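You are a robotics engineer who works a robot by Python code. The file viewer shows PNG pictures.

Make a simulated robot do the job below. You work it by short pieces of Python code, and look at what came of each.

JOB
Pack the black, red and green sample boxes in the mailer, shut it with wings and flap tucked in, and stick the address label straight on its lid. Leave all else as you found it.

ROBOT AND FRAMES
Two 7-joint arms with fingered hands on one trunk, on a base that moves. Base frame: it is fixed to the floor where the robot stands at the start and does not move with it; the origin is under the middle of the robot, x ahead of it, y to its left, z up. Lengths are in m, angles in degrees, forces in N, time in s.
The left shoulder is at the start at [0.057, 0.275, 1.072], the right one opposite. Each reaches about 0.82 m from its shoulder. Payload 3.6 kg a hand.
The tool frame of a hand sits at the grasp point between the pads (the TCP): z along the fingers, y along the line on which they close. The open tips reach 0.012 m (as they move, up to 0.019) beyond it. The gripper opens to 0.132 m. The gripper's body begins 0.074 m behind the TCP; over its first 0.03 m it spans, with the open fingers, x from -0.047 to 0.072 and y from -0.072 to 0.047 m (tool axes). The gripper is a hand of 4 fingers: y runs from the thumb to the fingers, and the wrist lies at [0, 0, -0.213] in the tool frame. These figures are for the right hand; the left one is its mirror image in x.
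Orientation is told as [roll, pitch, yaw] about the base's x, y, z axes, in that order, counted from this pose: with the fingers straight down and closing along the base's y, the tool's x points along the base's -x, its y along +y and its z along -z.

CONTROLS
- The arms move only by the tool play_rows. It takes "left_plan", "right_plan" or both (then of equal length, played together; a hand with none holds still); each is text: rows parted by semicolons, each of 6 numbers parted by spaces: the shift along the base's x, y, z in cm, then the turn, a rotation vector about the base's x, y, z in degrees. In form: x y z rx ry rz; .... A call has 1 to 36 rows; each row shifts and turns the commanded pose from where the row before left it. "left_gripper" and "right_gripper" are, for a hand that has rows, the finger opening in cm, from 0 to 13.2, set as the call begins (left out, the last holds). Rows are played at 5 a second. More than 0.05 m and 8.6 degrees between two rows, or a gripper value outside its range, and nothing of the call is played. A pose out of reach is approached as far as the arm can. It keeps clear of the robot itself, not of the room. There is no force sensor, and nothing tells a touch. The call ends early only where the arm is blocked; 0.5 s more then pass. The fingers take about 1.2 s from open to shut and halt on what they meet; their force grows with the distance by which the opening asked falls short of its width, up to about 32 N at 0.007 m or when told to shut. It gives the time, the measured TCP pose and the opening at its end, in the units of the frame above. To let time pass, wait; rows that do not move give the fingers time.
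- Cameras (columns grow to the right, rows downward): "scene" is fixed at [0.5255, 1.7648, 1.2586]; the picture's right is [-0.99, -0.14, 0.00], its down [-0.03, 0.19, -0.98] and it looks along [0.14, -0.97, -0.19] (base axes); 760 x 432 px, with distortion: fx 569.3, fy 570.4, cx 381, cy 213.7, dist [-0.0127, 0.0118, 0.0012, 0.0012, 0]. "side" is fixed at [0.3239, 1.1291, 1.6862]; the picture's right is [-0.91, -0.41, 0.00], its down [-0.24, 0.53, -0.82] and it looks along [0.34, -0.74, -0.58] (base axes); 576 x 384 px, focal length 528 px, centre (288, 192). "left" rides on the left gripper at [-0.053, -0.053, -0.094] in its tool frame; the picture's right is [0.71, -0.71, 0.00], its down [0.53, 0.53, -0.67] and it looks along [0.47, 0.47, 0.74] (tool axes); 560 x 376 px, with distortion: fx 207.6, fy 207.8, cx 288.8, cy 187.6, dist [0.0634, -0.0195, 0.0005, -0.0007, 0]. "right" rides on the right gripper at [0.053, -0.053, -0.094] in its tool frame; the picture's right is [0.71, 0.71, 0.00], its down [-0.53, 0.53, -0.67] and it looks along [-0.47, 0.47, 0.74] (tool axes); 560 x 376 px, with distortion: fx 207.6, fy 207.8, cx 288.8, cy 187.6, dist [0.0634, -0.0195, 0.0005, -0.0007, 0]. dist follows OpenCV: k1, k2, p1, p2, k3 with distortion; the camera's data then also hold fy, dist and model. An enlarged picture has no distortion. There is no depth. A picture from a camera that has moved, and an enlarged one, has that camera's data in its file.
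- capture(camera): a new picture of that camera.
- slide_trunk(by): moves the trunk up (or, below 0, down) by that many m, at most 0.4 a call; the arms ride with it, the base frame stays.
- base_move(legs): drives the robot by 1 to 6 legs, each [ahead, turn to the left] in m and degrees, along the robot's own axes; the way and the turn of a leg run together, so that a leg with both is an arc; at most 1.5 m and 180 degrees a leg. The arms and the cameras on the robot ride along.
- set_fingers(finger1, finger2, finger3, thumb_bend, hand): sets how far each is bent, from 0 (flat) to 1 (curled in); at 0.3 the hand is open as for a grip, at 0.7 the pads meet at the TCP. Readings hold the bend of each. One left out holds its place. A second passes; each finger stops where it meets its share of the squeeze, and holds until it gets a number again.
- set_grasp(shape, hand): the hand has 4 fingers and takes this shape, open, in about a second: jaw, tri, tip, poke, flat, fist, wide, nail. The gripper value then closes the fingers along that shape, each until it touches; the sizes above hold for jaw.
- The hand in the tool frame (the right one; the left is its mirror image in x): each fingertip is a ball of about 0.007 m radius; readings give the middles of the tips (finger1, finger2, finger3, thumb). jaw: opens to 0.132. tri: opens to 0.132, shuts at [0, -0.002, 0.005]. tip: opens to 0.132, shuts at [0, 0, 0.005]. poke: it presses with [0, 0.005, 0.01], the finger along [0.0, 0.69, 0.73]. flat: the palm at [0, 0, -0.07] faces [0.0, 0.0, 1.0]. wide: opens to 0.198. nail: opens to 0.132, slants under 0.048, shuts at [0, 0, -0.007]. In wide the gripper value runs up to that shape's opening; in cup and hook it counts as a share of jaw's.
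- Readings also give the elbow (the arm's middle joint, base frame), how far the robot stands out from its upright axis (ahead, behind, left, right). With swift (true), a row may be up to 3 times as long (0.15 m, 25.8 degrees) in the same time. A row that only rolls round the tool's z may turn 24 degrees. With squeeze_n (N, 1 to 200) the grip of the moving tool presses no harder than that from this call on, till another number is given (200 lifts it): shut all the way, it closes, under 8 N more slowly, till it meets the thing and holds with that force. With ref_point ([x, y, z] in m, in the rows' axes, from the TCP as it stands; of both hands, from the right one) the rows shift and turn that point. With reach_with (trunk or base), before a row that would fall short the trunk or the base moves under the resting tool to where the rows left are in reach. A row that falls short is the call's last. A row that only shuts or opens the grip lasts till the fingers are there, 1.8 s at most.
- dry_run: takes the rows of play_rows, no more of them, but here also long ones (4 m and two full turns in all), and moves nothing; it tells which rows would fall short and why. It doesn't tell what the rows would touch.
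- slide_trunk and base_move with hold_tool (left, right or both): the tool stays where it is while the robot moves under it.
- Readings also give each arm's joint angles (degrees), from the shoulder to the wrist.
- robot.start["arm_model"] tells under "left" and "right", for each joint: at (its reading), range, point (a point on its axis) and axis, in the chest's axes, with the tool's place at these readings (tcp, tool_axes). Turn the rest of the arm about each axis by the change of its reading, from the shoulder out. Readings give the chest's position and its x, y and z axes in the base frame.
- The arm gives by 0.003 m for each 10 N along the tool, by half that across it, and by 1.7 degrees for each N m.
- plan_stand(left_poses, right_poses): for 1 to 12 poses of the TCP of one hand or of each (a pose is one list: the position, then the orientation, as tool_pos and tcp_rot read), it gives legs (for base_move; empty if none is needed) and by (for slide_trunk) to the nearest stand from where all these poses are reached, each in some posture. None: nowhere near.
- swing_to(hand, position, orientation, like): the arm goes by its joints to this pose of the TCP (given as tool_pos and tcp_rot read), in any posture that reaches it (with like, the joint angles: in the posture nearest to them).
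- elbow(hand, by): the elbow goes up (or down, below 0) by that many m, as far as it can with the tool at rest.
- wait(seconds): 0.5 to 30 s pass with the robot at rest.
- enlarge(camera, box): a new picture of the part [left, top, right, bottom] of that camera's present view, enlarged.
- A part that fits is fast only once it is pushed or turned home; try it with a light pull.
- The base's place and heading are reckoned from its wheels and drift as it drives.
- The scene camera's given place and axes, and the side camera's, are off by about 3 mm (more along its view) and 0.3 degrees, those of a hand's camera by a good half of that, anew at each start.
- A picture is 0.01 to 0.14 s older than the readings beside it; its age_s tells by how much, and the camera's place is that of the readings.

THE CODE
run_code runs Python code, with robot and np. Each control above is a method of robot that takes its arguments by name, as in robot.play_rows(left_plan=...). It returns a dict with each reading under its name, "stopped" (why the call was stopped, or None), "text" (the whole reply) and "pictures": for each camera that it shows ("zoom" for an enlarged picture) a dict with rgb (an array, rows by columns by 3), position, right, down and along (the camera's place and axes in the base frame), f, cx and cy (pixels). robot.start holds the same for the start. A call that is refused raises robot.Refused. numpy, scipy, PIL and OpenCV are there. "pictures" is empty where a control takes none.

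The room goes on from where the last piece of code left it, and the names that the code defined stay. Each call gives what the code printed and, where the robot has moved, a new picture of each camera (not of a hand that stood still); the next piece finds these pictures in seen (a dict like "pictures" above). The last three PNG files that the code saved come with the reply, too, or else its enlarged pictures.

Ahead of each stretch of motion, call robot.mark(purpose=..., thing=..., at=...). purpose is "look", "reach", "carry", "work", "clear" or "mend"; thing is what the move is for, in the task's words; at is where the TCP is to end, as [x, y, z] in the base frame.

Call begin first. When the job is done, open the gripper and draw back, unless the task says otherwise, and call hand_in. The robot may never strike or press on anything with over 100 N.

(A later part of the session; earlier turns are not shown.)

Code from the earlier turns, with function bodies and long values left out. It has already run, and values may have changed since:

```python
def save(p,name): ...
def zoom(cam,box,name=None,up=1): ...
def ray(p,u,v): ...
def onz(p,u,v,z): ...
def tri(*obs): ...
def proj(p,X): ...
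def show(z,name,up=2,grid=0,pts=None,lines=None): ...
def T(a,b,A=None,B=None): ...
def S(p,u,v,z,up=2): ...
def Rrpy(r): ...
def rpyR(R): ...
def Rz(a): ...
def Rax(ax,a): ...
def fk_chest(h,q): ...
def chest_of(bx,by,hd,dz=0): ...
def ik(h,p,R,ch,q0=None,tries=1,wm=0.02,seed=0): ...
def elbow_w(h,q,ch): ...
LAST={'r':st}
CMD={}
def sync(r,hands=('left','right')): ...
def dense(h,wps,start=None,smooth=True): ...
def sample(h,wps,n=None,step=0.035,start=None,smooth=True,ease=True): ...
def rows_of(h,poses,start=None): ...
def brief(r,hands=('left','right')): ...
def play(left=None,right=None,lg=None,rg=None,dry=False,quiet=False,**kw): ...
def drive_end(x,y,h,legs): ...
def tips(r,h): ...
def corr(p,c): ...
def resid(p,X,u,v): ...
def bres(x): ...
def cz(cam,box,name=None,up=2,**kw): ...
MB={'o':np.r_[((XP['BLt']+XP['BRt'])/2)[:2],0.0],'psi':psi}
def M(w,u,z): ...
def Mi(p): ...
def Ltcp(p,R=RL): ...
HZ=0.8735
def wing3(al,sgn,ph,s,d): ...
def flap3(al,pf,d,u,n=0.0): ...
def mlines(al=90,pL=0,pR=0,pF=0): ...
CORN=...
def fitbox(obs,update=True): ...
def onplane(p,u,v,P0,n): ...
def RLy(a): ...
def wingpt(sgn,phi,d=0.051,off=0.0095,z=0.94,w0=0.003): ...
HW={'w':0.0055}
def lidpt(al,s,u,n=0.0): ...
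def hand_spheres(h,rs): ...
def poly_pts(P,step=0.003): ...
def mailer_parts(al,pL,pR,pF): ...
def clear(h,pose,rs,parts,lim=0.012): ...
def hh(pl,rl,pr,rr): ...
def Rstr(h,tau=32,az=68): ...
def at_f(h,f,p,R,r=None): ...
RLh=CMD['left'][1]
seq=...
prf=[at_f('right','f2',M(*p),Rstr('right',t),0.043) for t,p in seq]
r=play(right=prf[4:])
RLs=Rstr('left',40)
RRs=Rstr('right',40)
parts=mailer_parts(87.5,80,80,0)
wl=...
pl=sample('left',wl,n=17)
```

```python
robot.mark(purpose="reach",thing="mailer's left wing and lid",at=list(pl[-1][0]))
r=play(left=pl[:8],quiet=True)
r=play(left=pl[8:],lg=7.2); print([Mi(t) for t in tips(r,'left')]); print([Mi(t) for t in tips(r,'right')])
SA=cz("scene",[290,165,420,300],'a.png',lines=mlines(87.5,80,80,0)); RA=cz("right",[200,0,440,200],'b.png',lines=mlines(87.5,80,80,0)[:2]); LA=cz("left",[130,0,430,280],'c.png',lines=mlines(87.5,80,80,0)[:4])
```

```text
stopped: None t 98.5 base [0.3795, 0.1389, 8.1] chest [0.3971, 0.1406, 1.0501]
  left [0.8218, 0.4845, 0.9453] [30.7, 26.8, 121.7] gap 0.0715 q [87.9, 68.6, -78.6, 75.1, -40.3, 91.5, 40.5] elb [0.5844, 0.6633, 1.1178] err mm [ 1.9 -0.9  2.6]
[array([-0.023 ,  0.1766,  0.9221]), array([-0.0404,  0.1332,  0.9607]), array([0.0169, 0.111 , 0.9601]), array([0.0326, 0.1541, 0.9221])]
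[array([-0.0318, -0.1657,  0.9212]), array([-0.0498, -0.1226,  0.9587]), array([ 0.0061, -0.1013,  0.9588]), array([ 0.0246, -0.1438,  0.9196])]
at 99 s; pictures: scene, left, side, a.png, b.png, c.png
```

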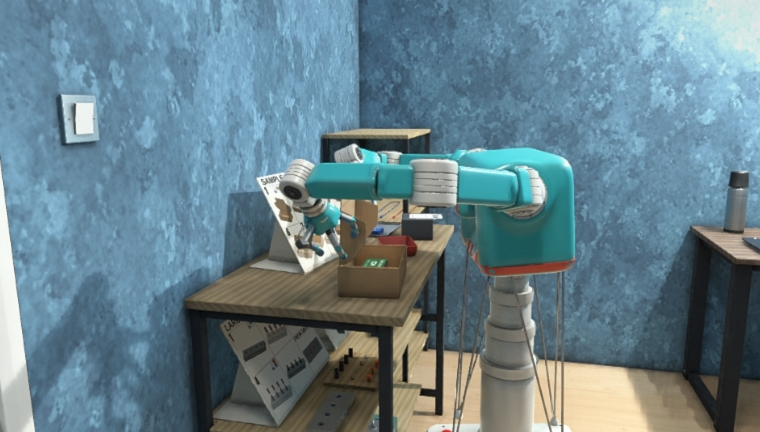

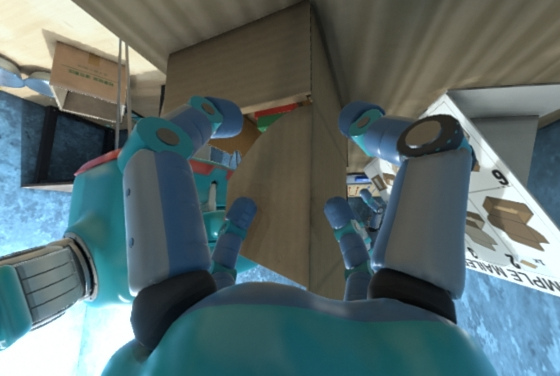

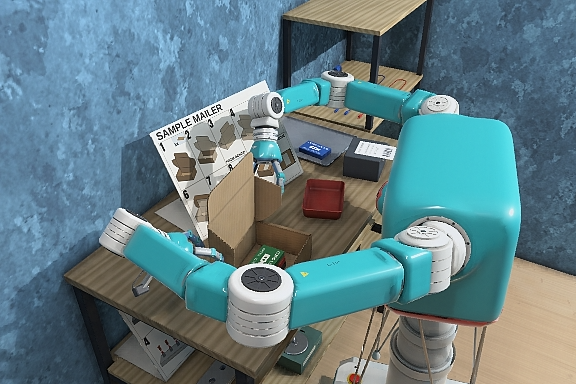

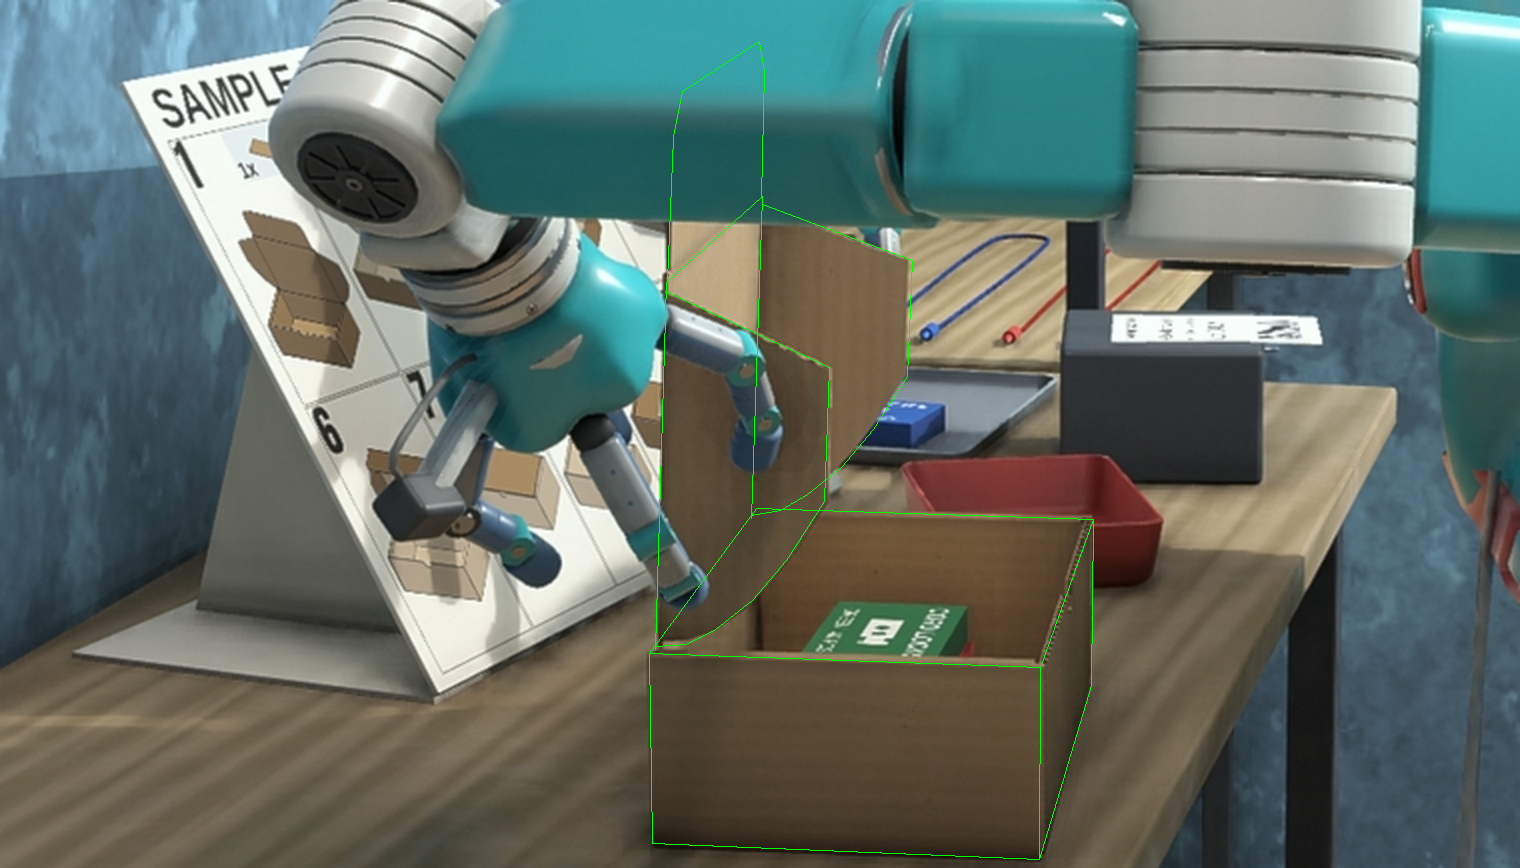

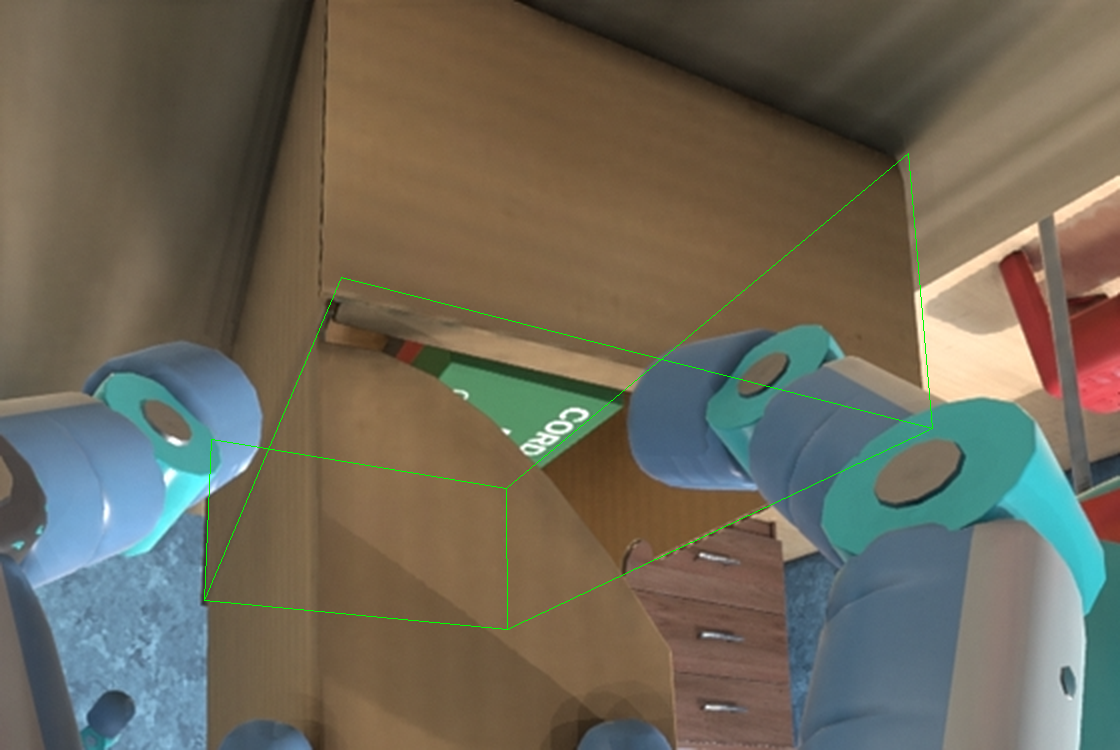

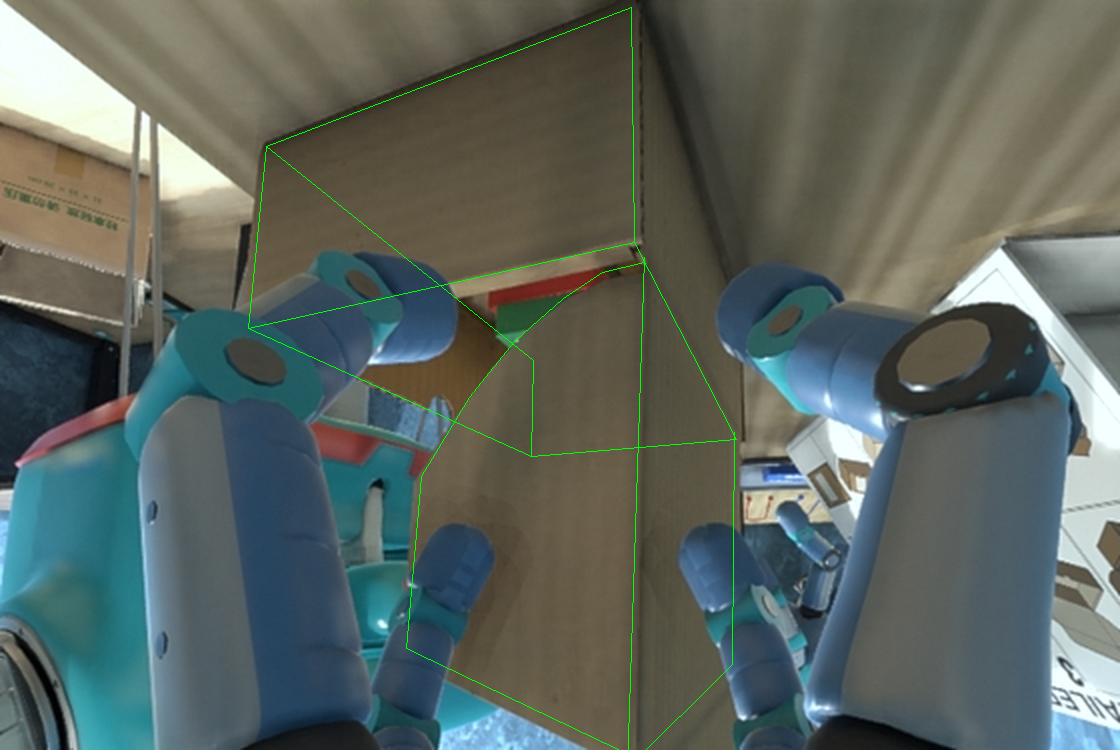

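```python
def straddle(al,s,uw,n=0.0095,u0=0.001):
    out=[]
    for h,sg,R in(('left',1,RLs),('right',-1,RRs)):
        du=abs(Mi(at_f(h,'f2',M(0,0,0),R)[0])[1]-Mi(at_f(h,'f3',M(0,0,0),R)[0])[1])
        out.append(at_f(h,'f3',lidpt(al,s,u0+sg*(uw-du),n),R))
    return out
seq=[(87.5,0.086,0.120,0.014),(87.5,0.086,0.111,0.012),(87.5,0.085,0.107,0.0105),(84,0.083,0.107,0.0095),(79.5,0.0805,0.107,0.0095),(75,0.078,0.107,0.0095),(70,0.075,0.107,0.0095),(64,0.072,0.1075,0.0095),(57,0.069,0.108,0.0095),(50,0.067,0.109,0.0095),(43,0.065,0.110,0.0095),(36,0.065,0.112,0.0095),(28,0.065,0.114,0.0095)]
PP=[straddle(*s) for s in seq]
for s,P in zip(seq,PP): print(s[0],clear('left',P[0],0.043,mailer_parts(s[0],97,97,0),0.006))
play(left=[P[0] for P in PP],right=[P[1] for P in PP],dry=True)
robot.mark(purpose="work",thing="mailer's lid, wings held in",at=list(PP[10][0][0]))
r=play(left=[P[0] for P in PP[:7]],right=[P[1] for P in PP[:7]]); print([Mi(t) for t in tips(r,'left')[1:3]],[Mi(t) for t in tips(r,'right')[1:3]])
SA=cz("scene",[290,165,420,300],'a.png',lines=mlines(70,97,97,0)); RA=cz("right",[130,0,430,280],'b.png'); LA=cz("left",[130,0,430,280],'c.png')
```

```text
87.5 {'f3tip-lid': 4.6}
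87.5 {'f3link-lid': 4.4, 'f3tip-lid': 2.5, 'f2link-wingL': 4.0, 'f2tip-wingL': 2.6}
87.5 {'f3link-lid': 2.8, 'f3tip-lid': 1.0, 'f2link-wingL': 0.2, 'f2tip-wingL': -1.2}
84 {'f3link-lid': 2.1, 'f3tip-lid': 0.1, 'f2link-wingL': 0.3, 'f2tip-wingL': -1.1}
79.5 {'f3link-lid': 2.3, 'f3tip-lid': 0.1, 'f2link-wingL': 0.2, 'f2tip-wingL': -1.1}
75 {'f3link-lid': 2.5, 'f3tip-lid': 0.0, 'f2link-wingL': 0.1, 'f2tip-wingL': -1.3}
70 {'f3link-lid': 2.8, 'f3tip-lid': 0.0, 'f2link-wingL': -0.2, 'f2tip-wingL': -1.4}
64 {'f3link-lid': 3.0, 'f3tip-lid': 0.0, 'f2link-wingL': 0.0, 'f2tip-wingL': -1.2}
57 {'f3link-lid': 3.3, 'f3tip-lid': 0.0, 'f2link-wingL': 0.0, 'f2tip-wingL': -1.2}
50 {'f3link-lid': 3.4, 'f3tip-lid': 0.1, 'f2link-wingL': 0.4, 'f2tip-wingL': -0.7}
43 {'f3link-lid': 3.6, 'f3tip-lid': 0.0, 'f2link-wingL': 0.8, 'f2tip-wingL': -0.2}
36 {'f3link-lid': 3.7, 'f3tip-lid': 0.1, 'f2link-wingL': 2.2, 'f2tip-wingL': 1.1}
28 {'f3link-lid': 3.7, 'f3tip-lid': 0.0, 'f2link-wingL': 3.2, 'f2tip-wingL': 2.2}
every row is in reach
left fingertips at the last pose, as now bent (base frame): [[0.731, 0.495, 0.874], [0.714, 0.451, 0.913], [0.771, 0.43, 0.913], [0.787, 0.473, 0.875]]
right fingertips at the last pose, as now bent (base frame): [[0.736, 0.181, 0.876], [0.718, 0.224, 0.914], [0.773, 0.246, 0.914], [0.792, 0.204, 0.875]]
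stopped: None t 100.6 base [0.3795, 0.1389, 8.1] chest [0.3971, 0.1406, 1.0501]
  left [0.7876, 0.458, 0.9328] [30.8, 26.8, 121.8] gap 0.0717 q [86.1, 73.0, -78.0, 88.4, -40.4, 84.2, 45.6] elb [0.5637, 0.6797, 1.1149] err mm [-1.6 -0.9  0.9]
  right [0.7922, 0.2172, 0.9341] [30.7, -27.0, 60.4] gap 0.0725 q [84.2, 41.6, -62.1, 100.6, -70.1, 63.6, 102.5] elb [0.7846, -0.1868, 1.057] err mm [-0.8 -0.8  2.2]
[array([-0.075 ,  0.1072,  0.9483]), array([-0.0177,  0.0851,  0.9476])] [array([-0.0743, -0.1072,  0.9501]), array([-0.017 , -0.0842,  0.9488])]
at 101 s; pictures: scene, right, left, side, a.png, b.png, c.png
```

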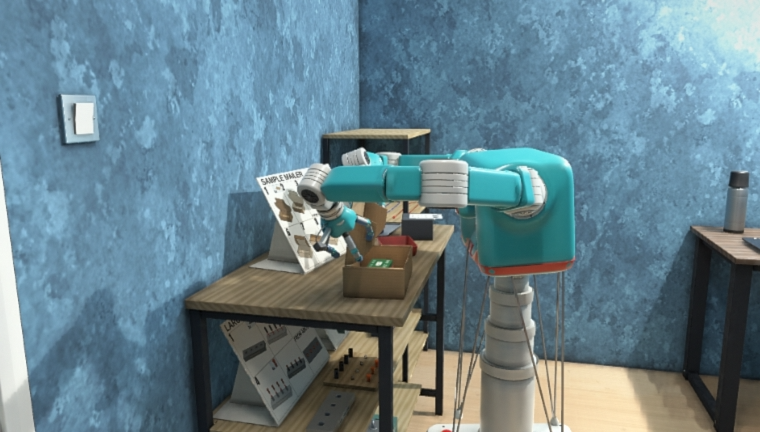

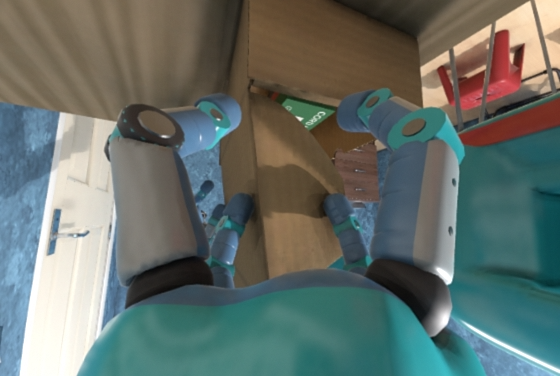

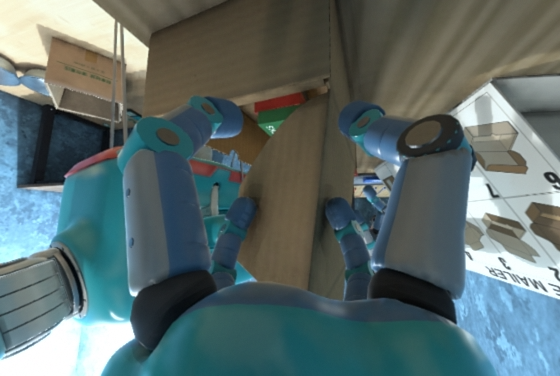

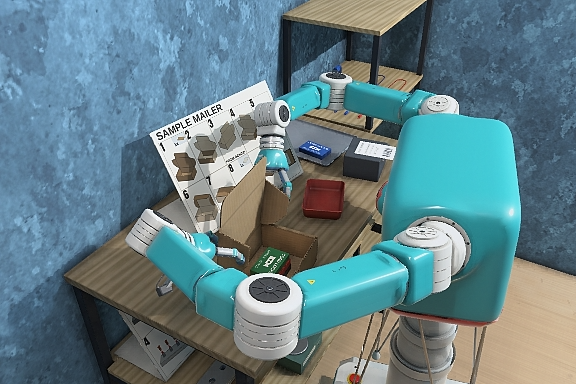

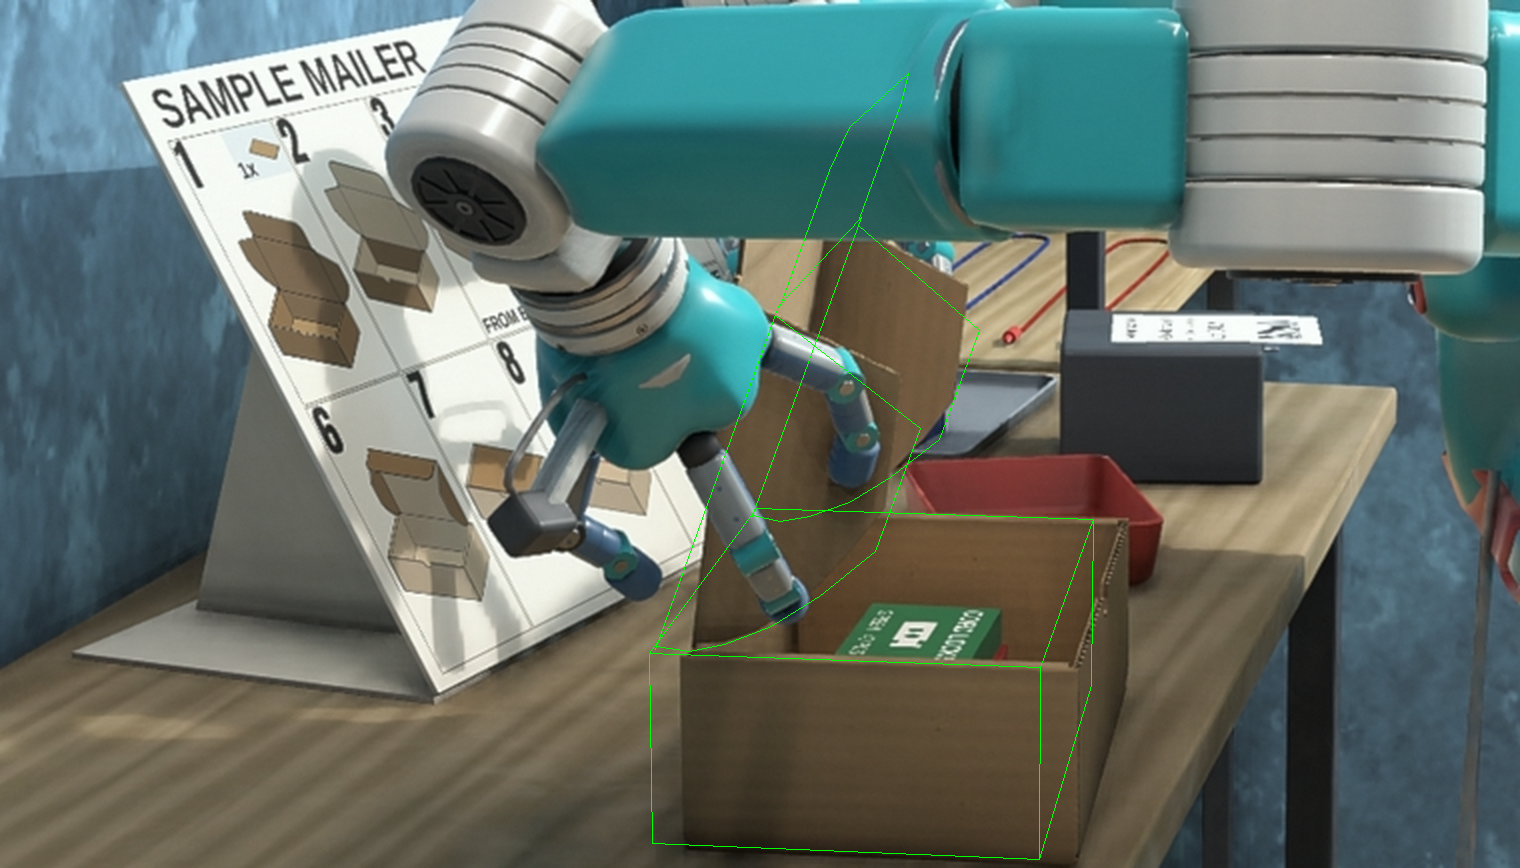

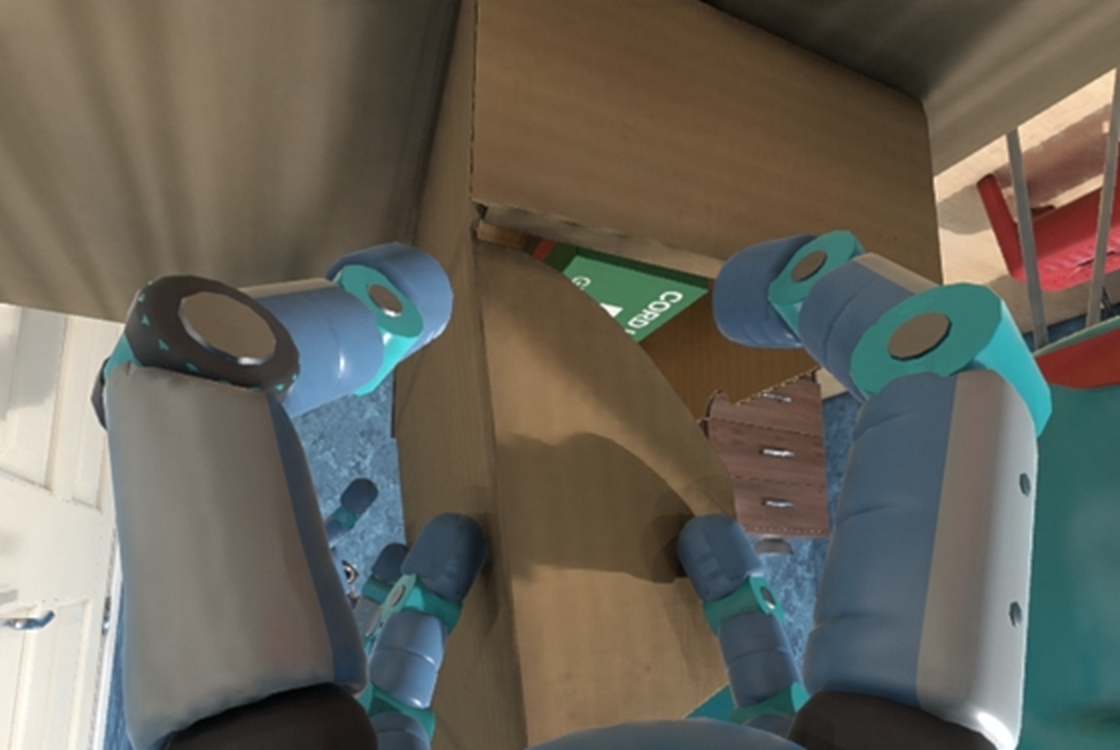

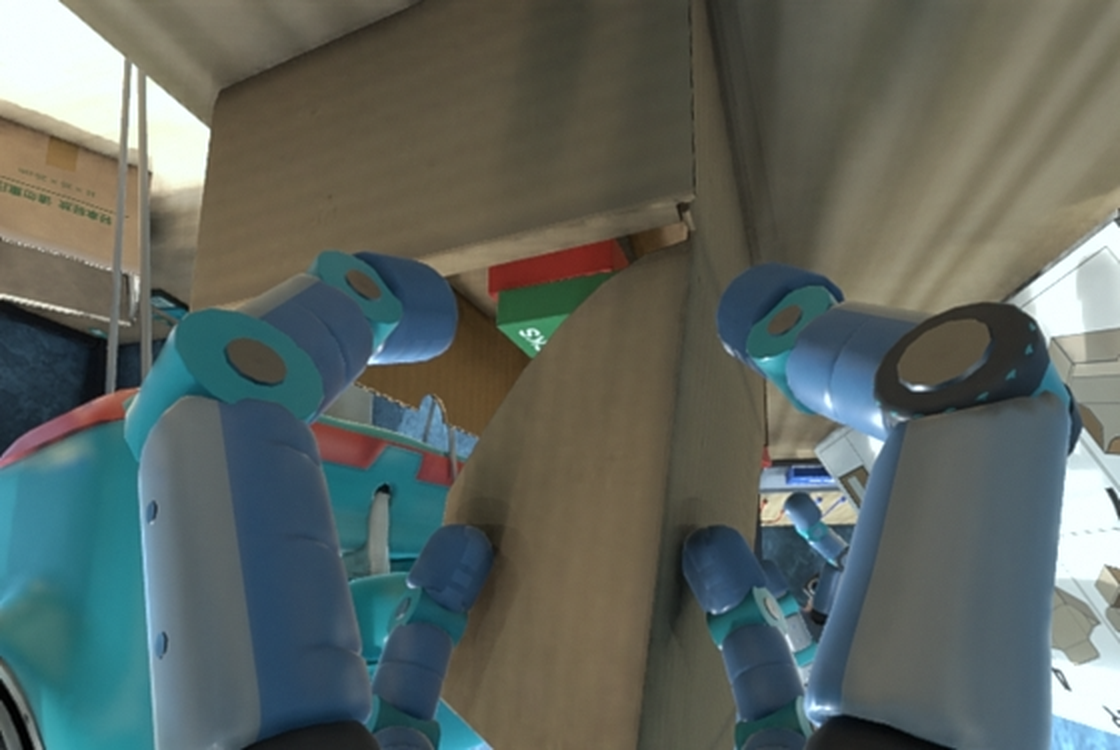

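```python
SD=cz("side",[240,190,336,290],'a.png')
CORN.update({'FRt':(-.1485,-.1145,.875),'BRt':(0.001,-.1145,.874),'FRb':(-.1485,-.1145,.80),'BLt':(0.001,.1165,.875)})
fitbox([('FLt',SA,1076,668),('FLb',SA,1077,865),('BLt',SA,681,655),('BLb',SA,684,845),('FRt',SA,1128,520),('FRb',RA,923,99),('BRt',RA,474,203),('BLt',LA,694,197),('FLb',LA,219,90)])
r=LAST['r']; print([Mi(t) for t in tips(r,'left')[1:3]],[Mi(t) for t in tips(r,'right')[1:3]])
show(SA,'b.png',lines=mlines(80,97,97,0)); show(LA,'c.png',lines=mlines(80,97,97,0)[:4])
```

```text
pose [0.8117 0.3394 0.4847] res [0.6 0.9 0.6 0.7 1.3 1.4 2.4 1.9 1.5]
[array([-0.0615,  0.105 ,  0.9483]), array([-0.004 ,  0.0834,  0.9476])] [array([-0.0592, -0.1094,  0.9501]), array([-0.0021, -0.0859,  0.9488])]
at 101 s; pictures: a.png, b.png, c.png
```

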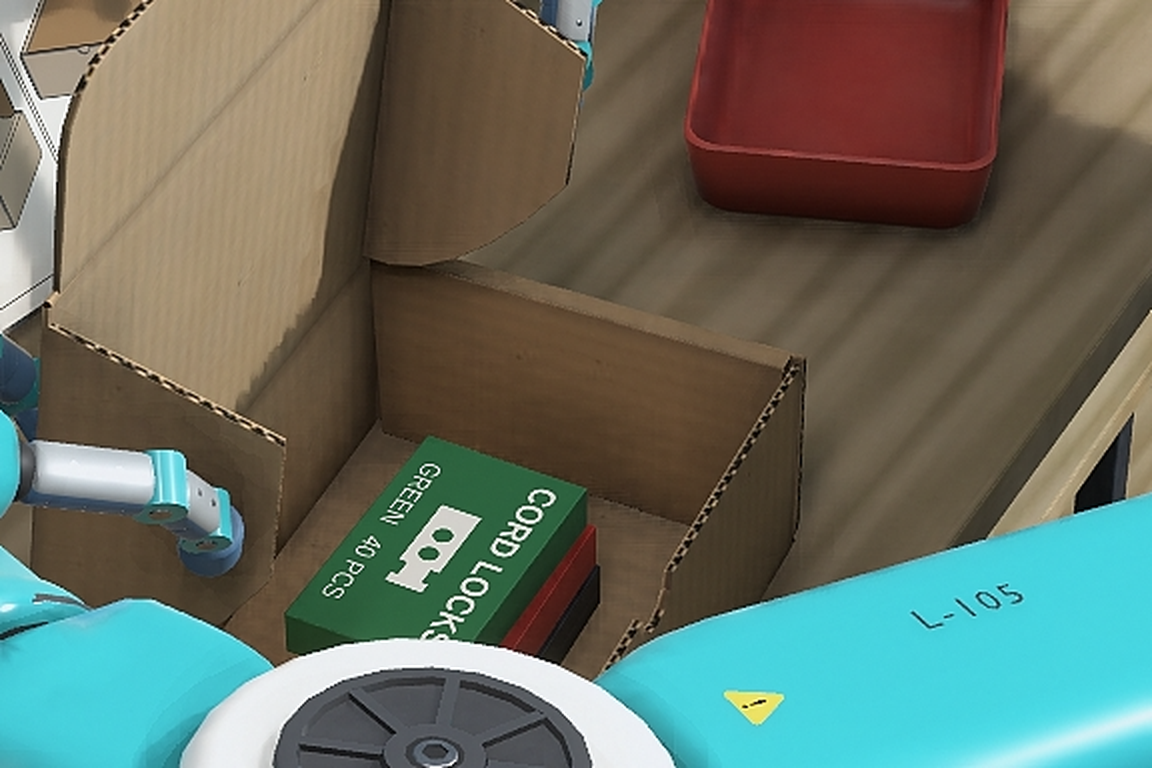

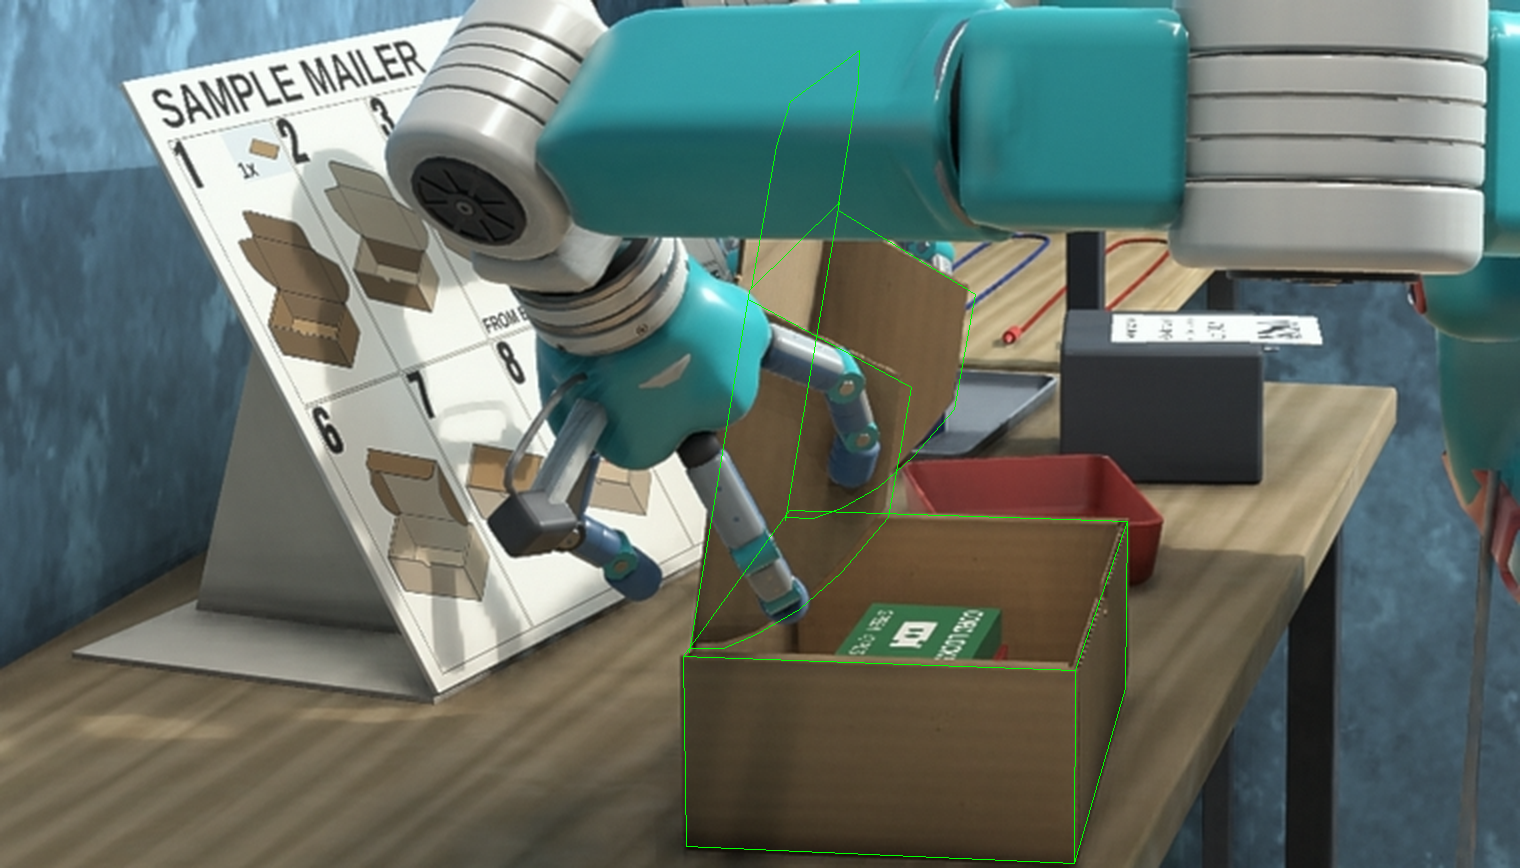

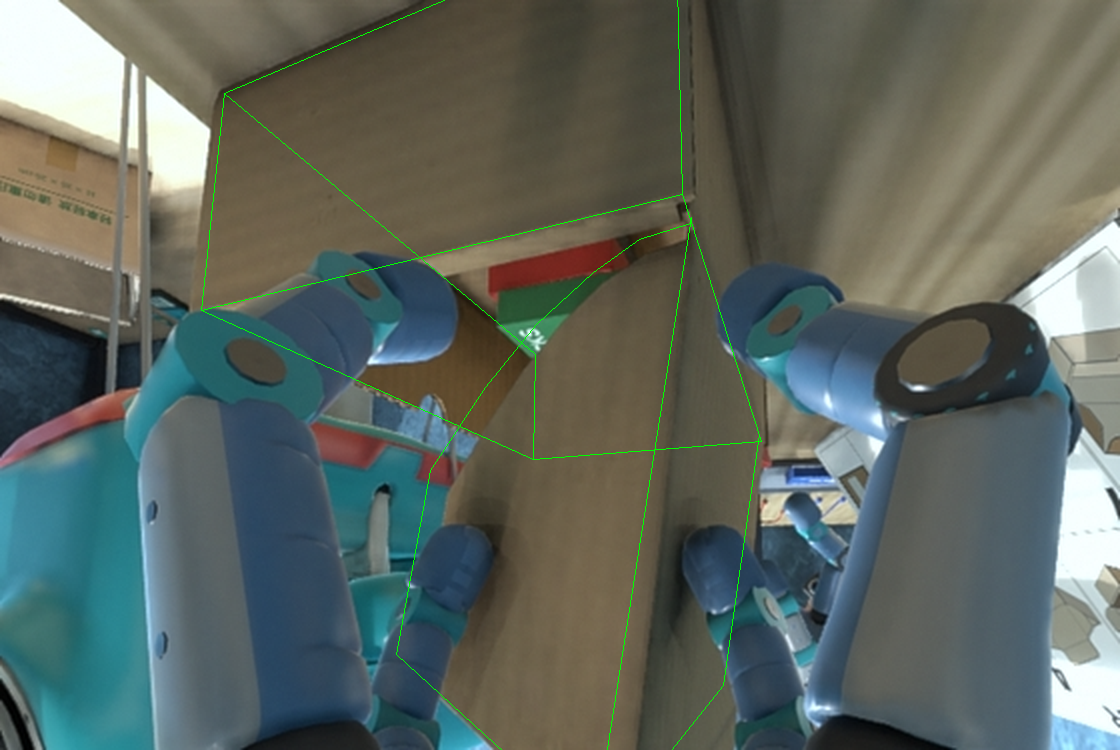

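```python
HW['w']=0.001
def corner(al,s,uw,n=0.008,r=0.021,az=58,tau=40,roll=None,u0=0.0):
    out=[]
    if roll is None: roll=84-al
    for h,sg in(('left',1),('right',-1)):
        R1=Rstr(h,tau,az); R=Rax(Rz(MB['psi'])@np.array([0,1.,0]),-roll)@R1
        du=abs(Mi(at_f(h,'f2',M(0,0,0),R1,r)[0])[1]-Mi(at_f(h,'f3',M(0,0,0),R1,r)[0])[1])
        out.append(at_f(h,'f3',lidpt(al,s,u0+sg*(uw-du),n),R,r))
    return out
def lidco(p,al):
    q=Mi(p)-[HW['w'],0,HZ]; a=np.radians(al); return np.array([-q[0]*np.cos(a)+q[2]*np.sin(a),q[1],q[0]*np.sin(a)+q[2]*np.cos(a)])
ch=(np.array(LAST['r']['chest axes']).T,np.array(LAST['r']['chest position']))
for al in (86,70,55,40,25):
    P=corner(al,0.115,0.107); parts=mailer_parts(al,113,113,0)
    print(al,clear('left',P[0],0.021,parts,0.008),[lidco(P[0][0]+P[0][1]@np.array(t),al) for t in ([0,0.021,0.0055],[0.021,0,0.0055])])
    for h,p in zip(('left','right'),P):
        q,e,mg=ik(h,p[0],p[1],ch,LAST['r'][h+'_joint angles']); print('    ',h,np.round(q),round(e,2),'wrist',p[0]-0.213*p[1][:,2])
```

```text
86 {'f2tip-lid': 7.7, 'f3link-lid': 0.6, 'f3tip-lid': -1.5, 'f2link-wingL': 0.4, 'f2tip-wingL': -1.2, 'f3tip-wingL': 6.7} [array([ 0.1176,  0.107 , -0.017 ]), array([0.115 , 0.0913, 0.008 ])]
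     left [ 117.   61. -121.   74.  -16.   90.   22.] 0.0 wrist [0.8841 0.568  1.1441]
     right [ 90.  36. -59.  85. -59.  75.  88.] 0.0 wrist [0.8879 0.1122 1.1441]
70 {'f2tip-lid': 7.7, 'f3link-lid': 0.6, 'f3tip-lid': -1.5, 'f2link-wingL': 0.4, 'f2tip-wingL': -1.2, 'f3tip-wingL': 6.7} [array([ 0.1176,  0.107 , -0.017 ]), array([0.115 , 0.0913, 0.008 ])]
     left [ 88.  77. -72.  96. -45.  83.  39.] 0.0 wrist [0.8066 0.5673 1.1539]
     right [ 89.  39. -57. 103. -77.  71.  99.] 0.0 wrist [0.8105 0.1115 1.1539]
55 {'f2tip-lid': 7.7, 'f3link-lid': 0.6, 'f3tip-lid': -1.5, 'f2link-wingL': 0.4, 'f2tip-wingL': -1.2, 'f3tip-wingL': 6.7} [array([ 0.1176,  0.107 , -0.017 ]), array([0.115 , 0.0913, 0.008 ])]
     left [ 81.  89. -66. 114. -51.  68.  36.] 0.0 wrist [0.7342 0.5667 1.1432]
     right [ 89.  39. -58. 118. -95.  71. 111.] 0.0 wrist [0.7381 0.1109 1.1432]
40 {'f2tip-lid': 7.7, 'f3link-lid': 0.6, 'f3tip-lid': -1.5, 'f2link-wingL': 0.4, 'f2tip-wingL': -1.2, 'f3tip-wingL': 6.7} [array([ 0.1176,  0.107 , -0.017 ]), array([0.115 , 0.0913, 0.008 ])]
     left [ 40.  89. -23. 127. -67.  62.  39.] 0.0 wrist [0.667  0.5661 1.1142]
     right [  77.   28.  -51.  129. -120.   90.  114.] 0.0 wrist [0.6709 0.1104 1.1142]
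25 {'f2tip-lid': 7.7, 'f3link-lid': 0.6, 'f3tip-lid': -1.5, 'f2link-wingL': 0.4, 'f2tip-wingL': -1.2, 'f3tip-wingL': 6.7} [array([ 0.1176,  0.107 , -0.017 ]), array([0.115 , 0.0913, 0.008 ])]
     left [ 10.  94.  -3. 138. -79.  42.  34.] 0.0 wrist [0.6096 0.5656 1.0688]
     right [  94.   31.  -75.  137. -136.   84.  132.] 0.0 wrist [0.6135 0.1099 1.0688]
at 101 s; pictures: none, as the robot has not moved
```

```python
robot.mark(purpose="mend",thing="mailer's lid: higher, tighter grip, as the mailer slid",at=list(corner(86,0.118,0.116,0.013,roll=0)[0][0]))
pl0,pr0=CMD['left'],CMD['right']
dl=M(0.013,0.010,0.004)-M(0,0,0); dr=M(0.013,-0.008,0.004)-M(0,0,0)
r=play(left=[(pl0[0]+dl*0.6,pl0[1]),(pl0[0]+dl,pl0[1])],right=[(pr0[0]+dr*0.6,pr0[1]),(pr0[0]+dr,pr0[1])],quiet=True)
P=corner(86.5,0.118,0.117,0.013,roll=0)
pl=sample('left',[P[0]],n=5,ease=False); pr=sample('right',[P[1]],n=5,ease=False)
r=play(left=pl,right=pr,lg=2.8,rg=2.8)
print([lidco(t,87) for t in tips(r,'left')[1:3]],[lidco(t,87) for t in tips(r,'right')[1:3]])
SA=cz("scene",[290,165,420,300],'a.png',lines=mlines(87,82,82,0)); RA=cz("right",[180,60,400,280],'b.png',lines=mlines(87,82,82,0)[2:3]); LA=cz("left",[180,60,400,280],'c.png',lines=mlines(87,82,82,0)[2:3])
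```

```text
stopped: None t 103.7 base [0.3795, 0.1389, 8.1] chest [0.3972, 0.1406, 1.0499]
  left [0.8119, 0.4615, 0.9878] [30.9, 26.7, 111.3] gap 0.0282 q [93.6, 64.8, -77.9, 72.9, -39.0, 100.1, 38.2] elb [0.6014, 0.6488, 1.1337] err mm [-0.9  0.3  1.1]
  right [0.813, 0.2183, 0.9896] [31.0, -26.9, 69.8] gap 0.028 q [89.5, 37.6, -57.8, 86.8, -60.6, 76.3, 88.8] elb [0.7895, -0.1615, 1.0802] err mm [-1.8  0.6  2.9]
[array([ 0.1218,  0.1172, -0.0136]), array([0.1201, 0.1016, 0.011 ])] [array([ 0.1229, -0.1169, -0.0145]), array([ 0.121 , -0.1026,  0.011 ])]
at 104 s; pictures: scene, right, left, side, a.png, b.png, c.png
```

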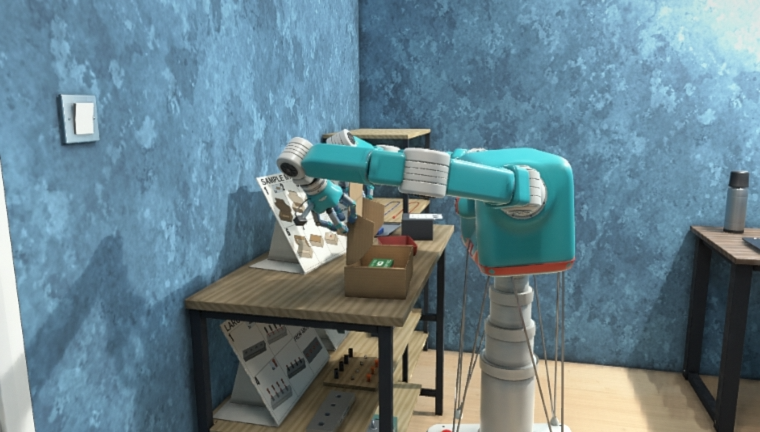

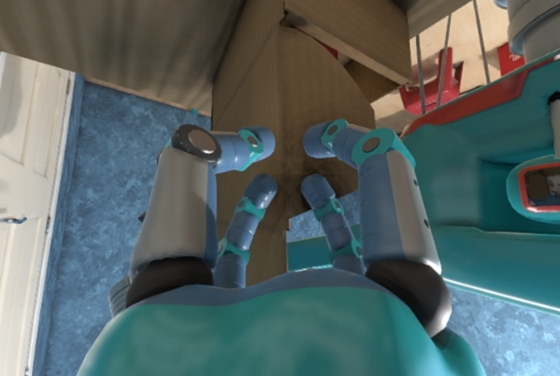

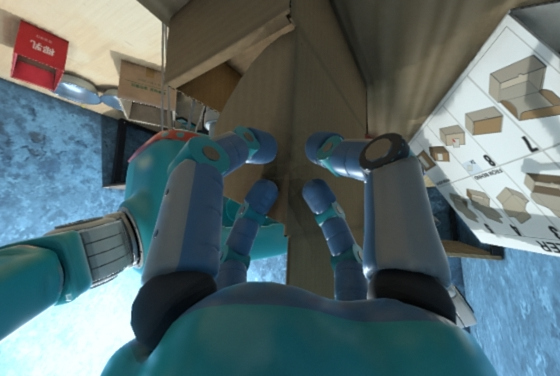

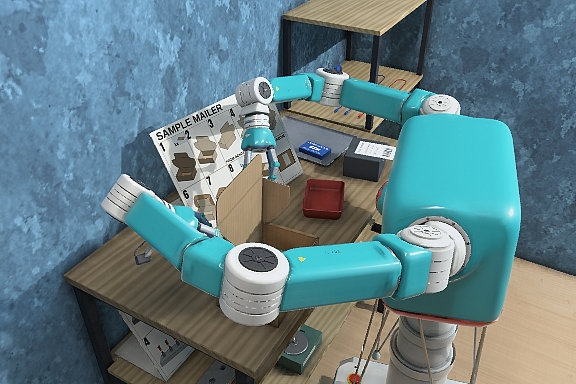

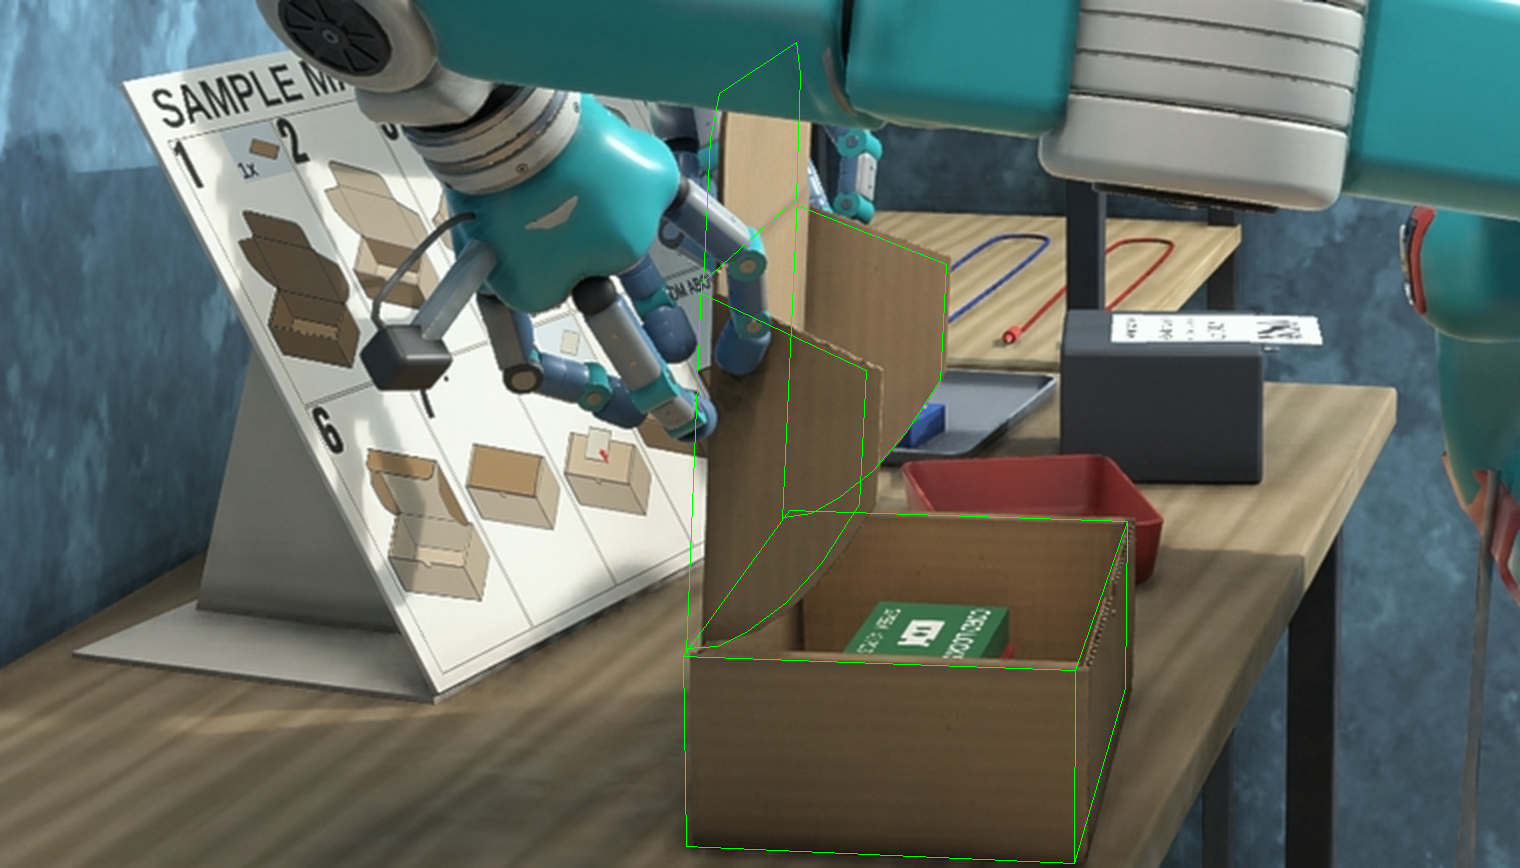

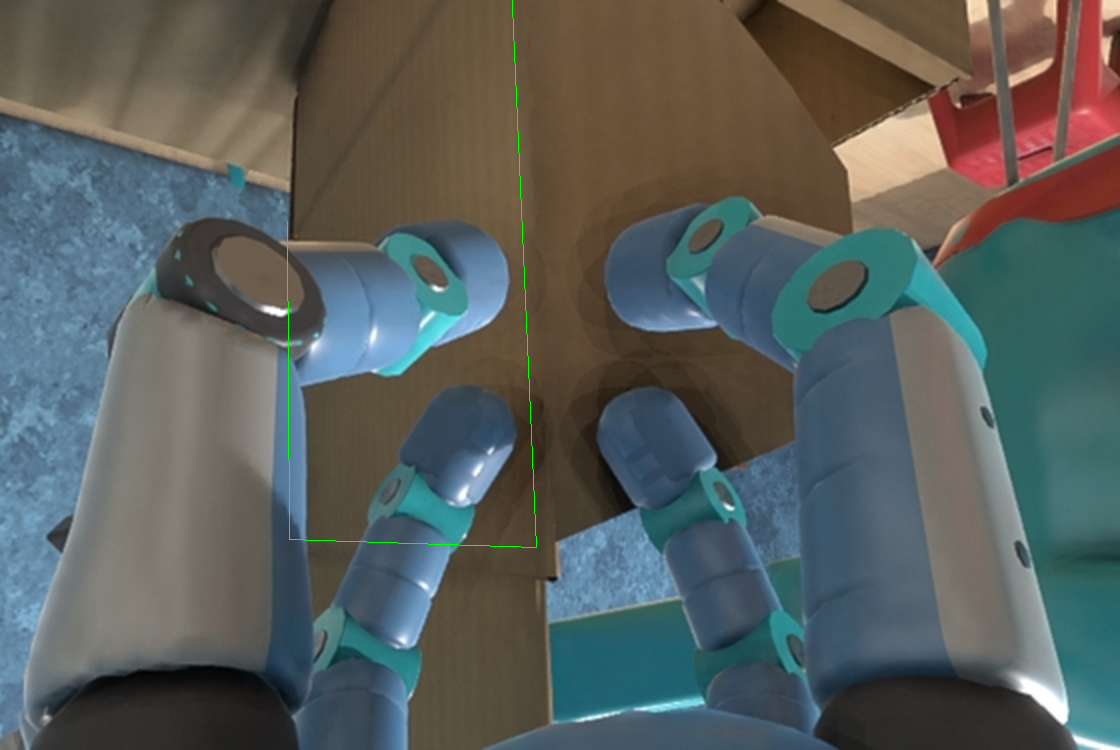

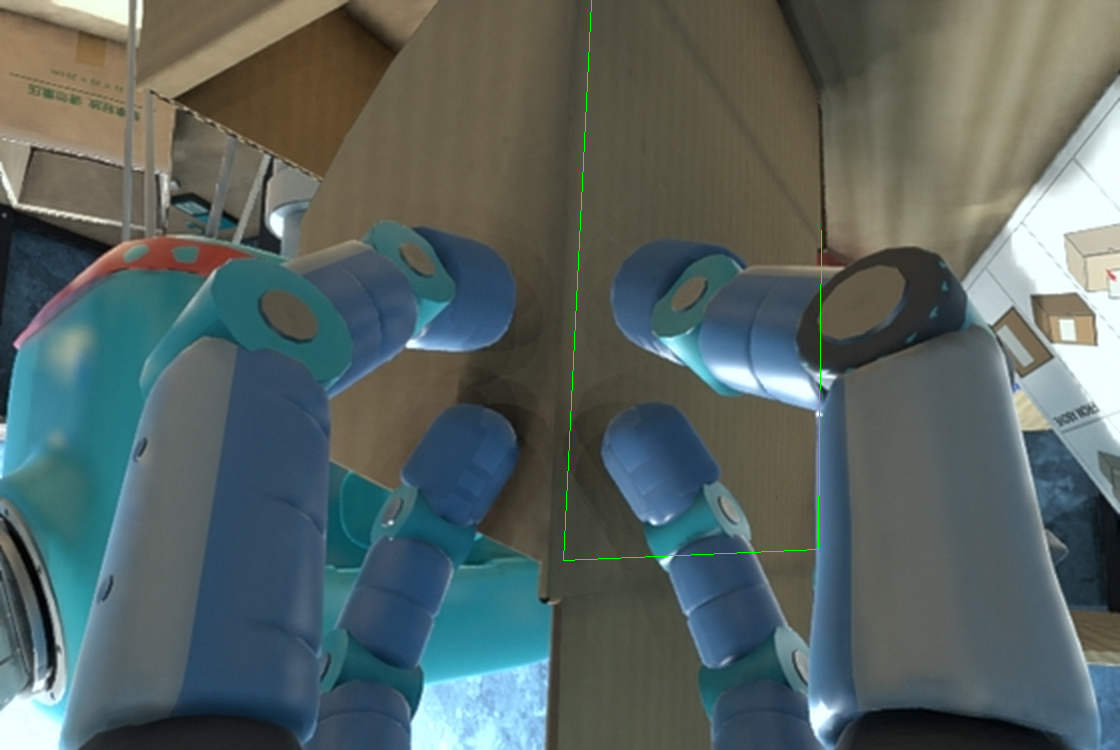

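```python
RB=cz("right",[230,0,450,130],'b.png'); LB=cz("left",[140,0,380,130],'c.png'); SD=cz("side",[205,150,335,270],'a.png')
```

```text
at 104 s; pictures: b.png, c.png, a.png
```

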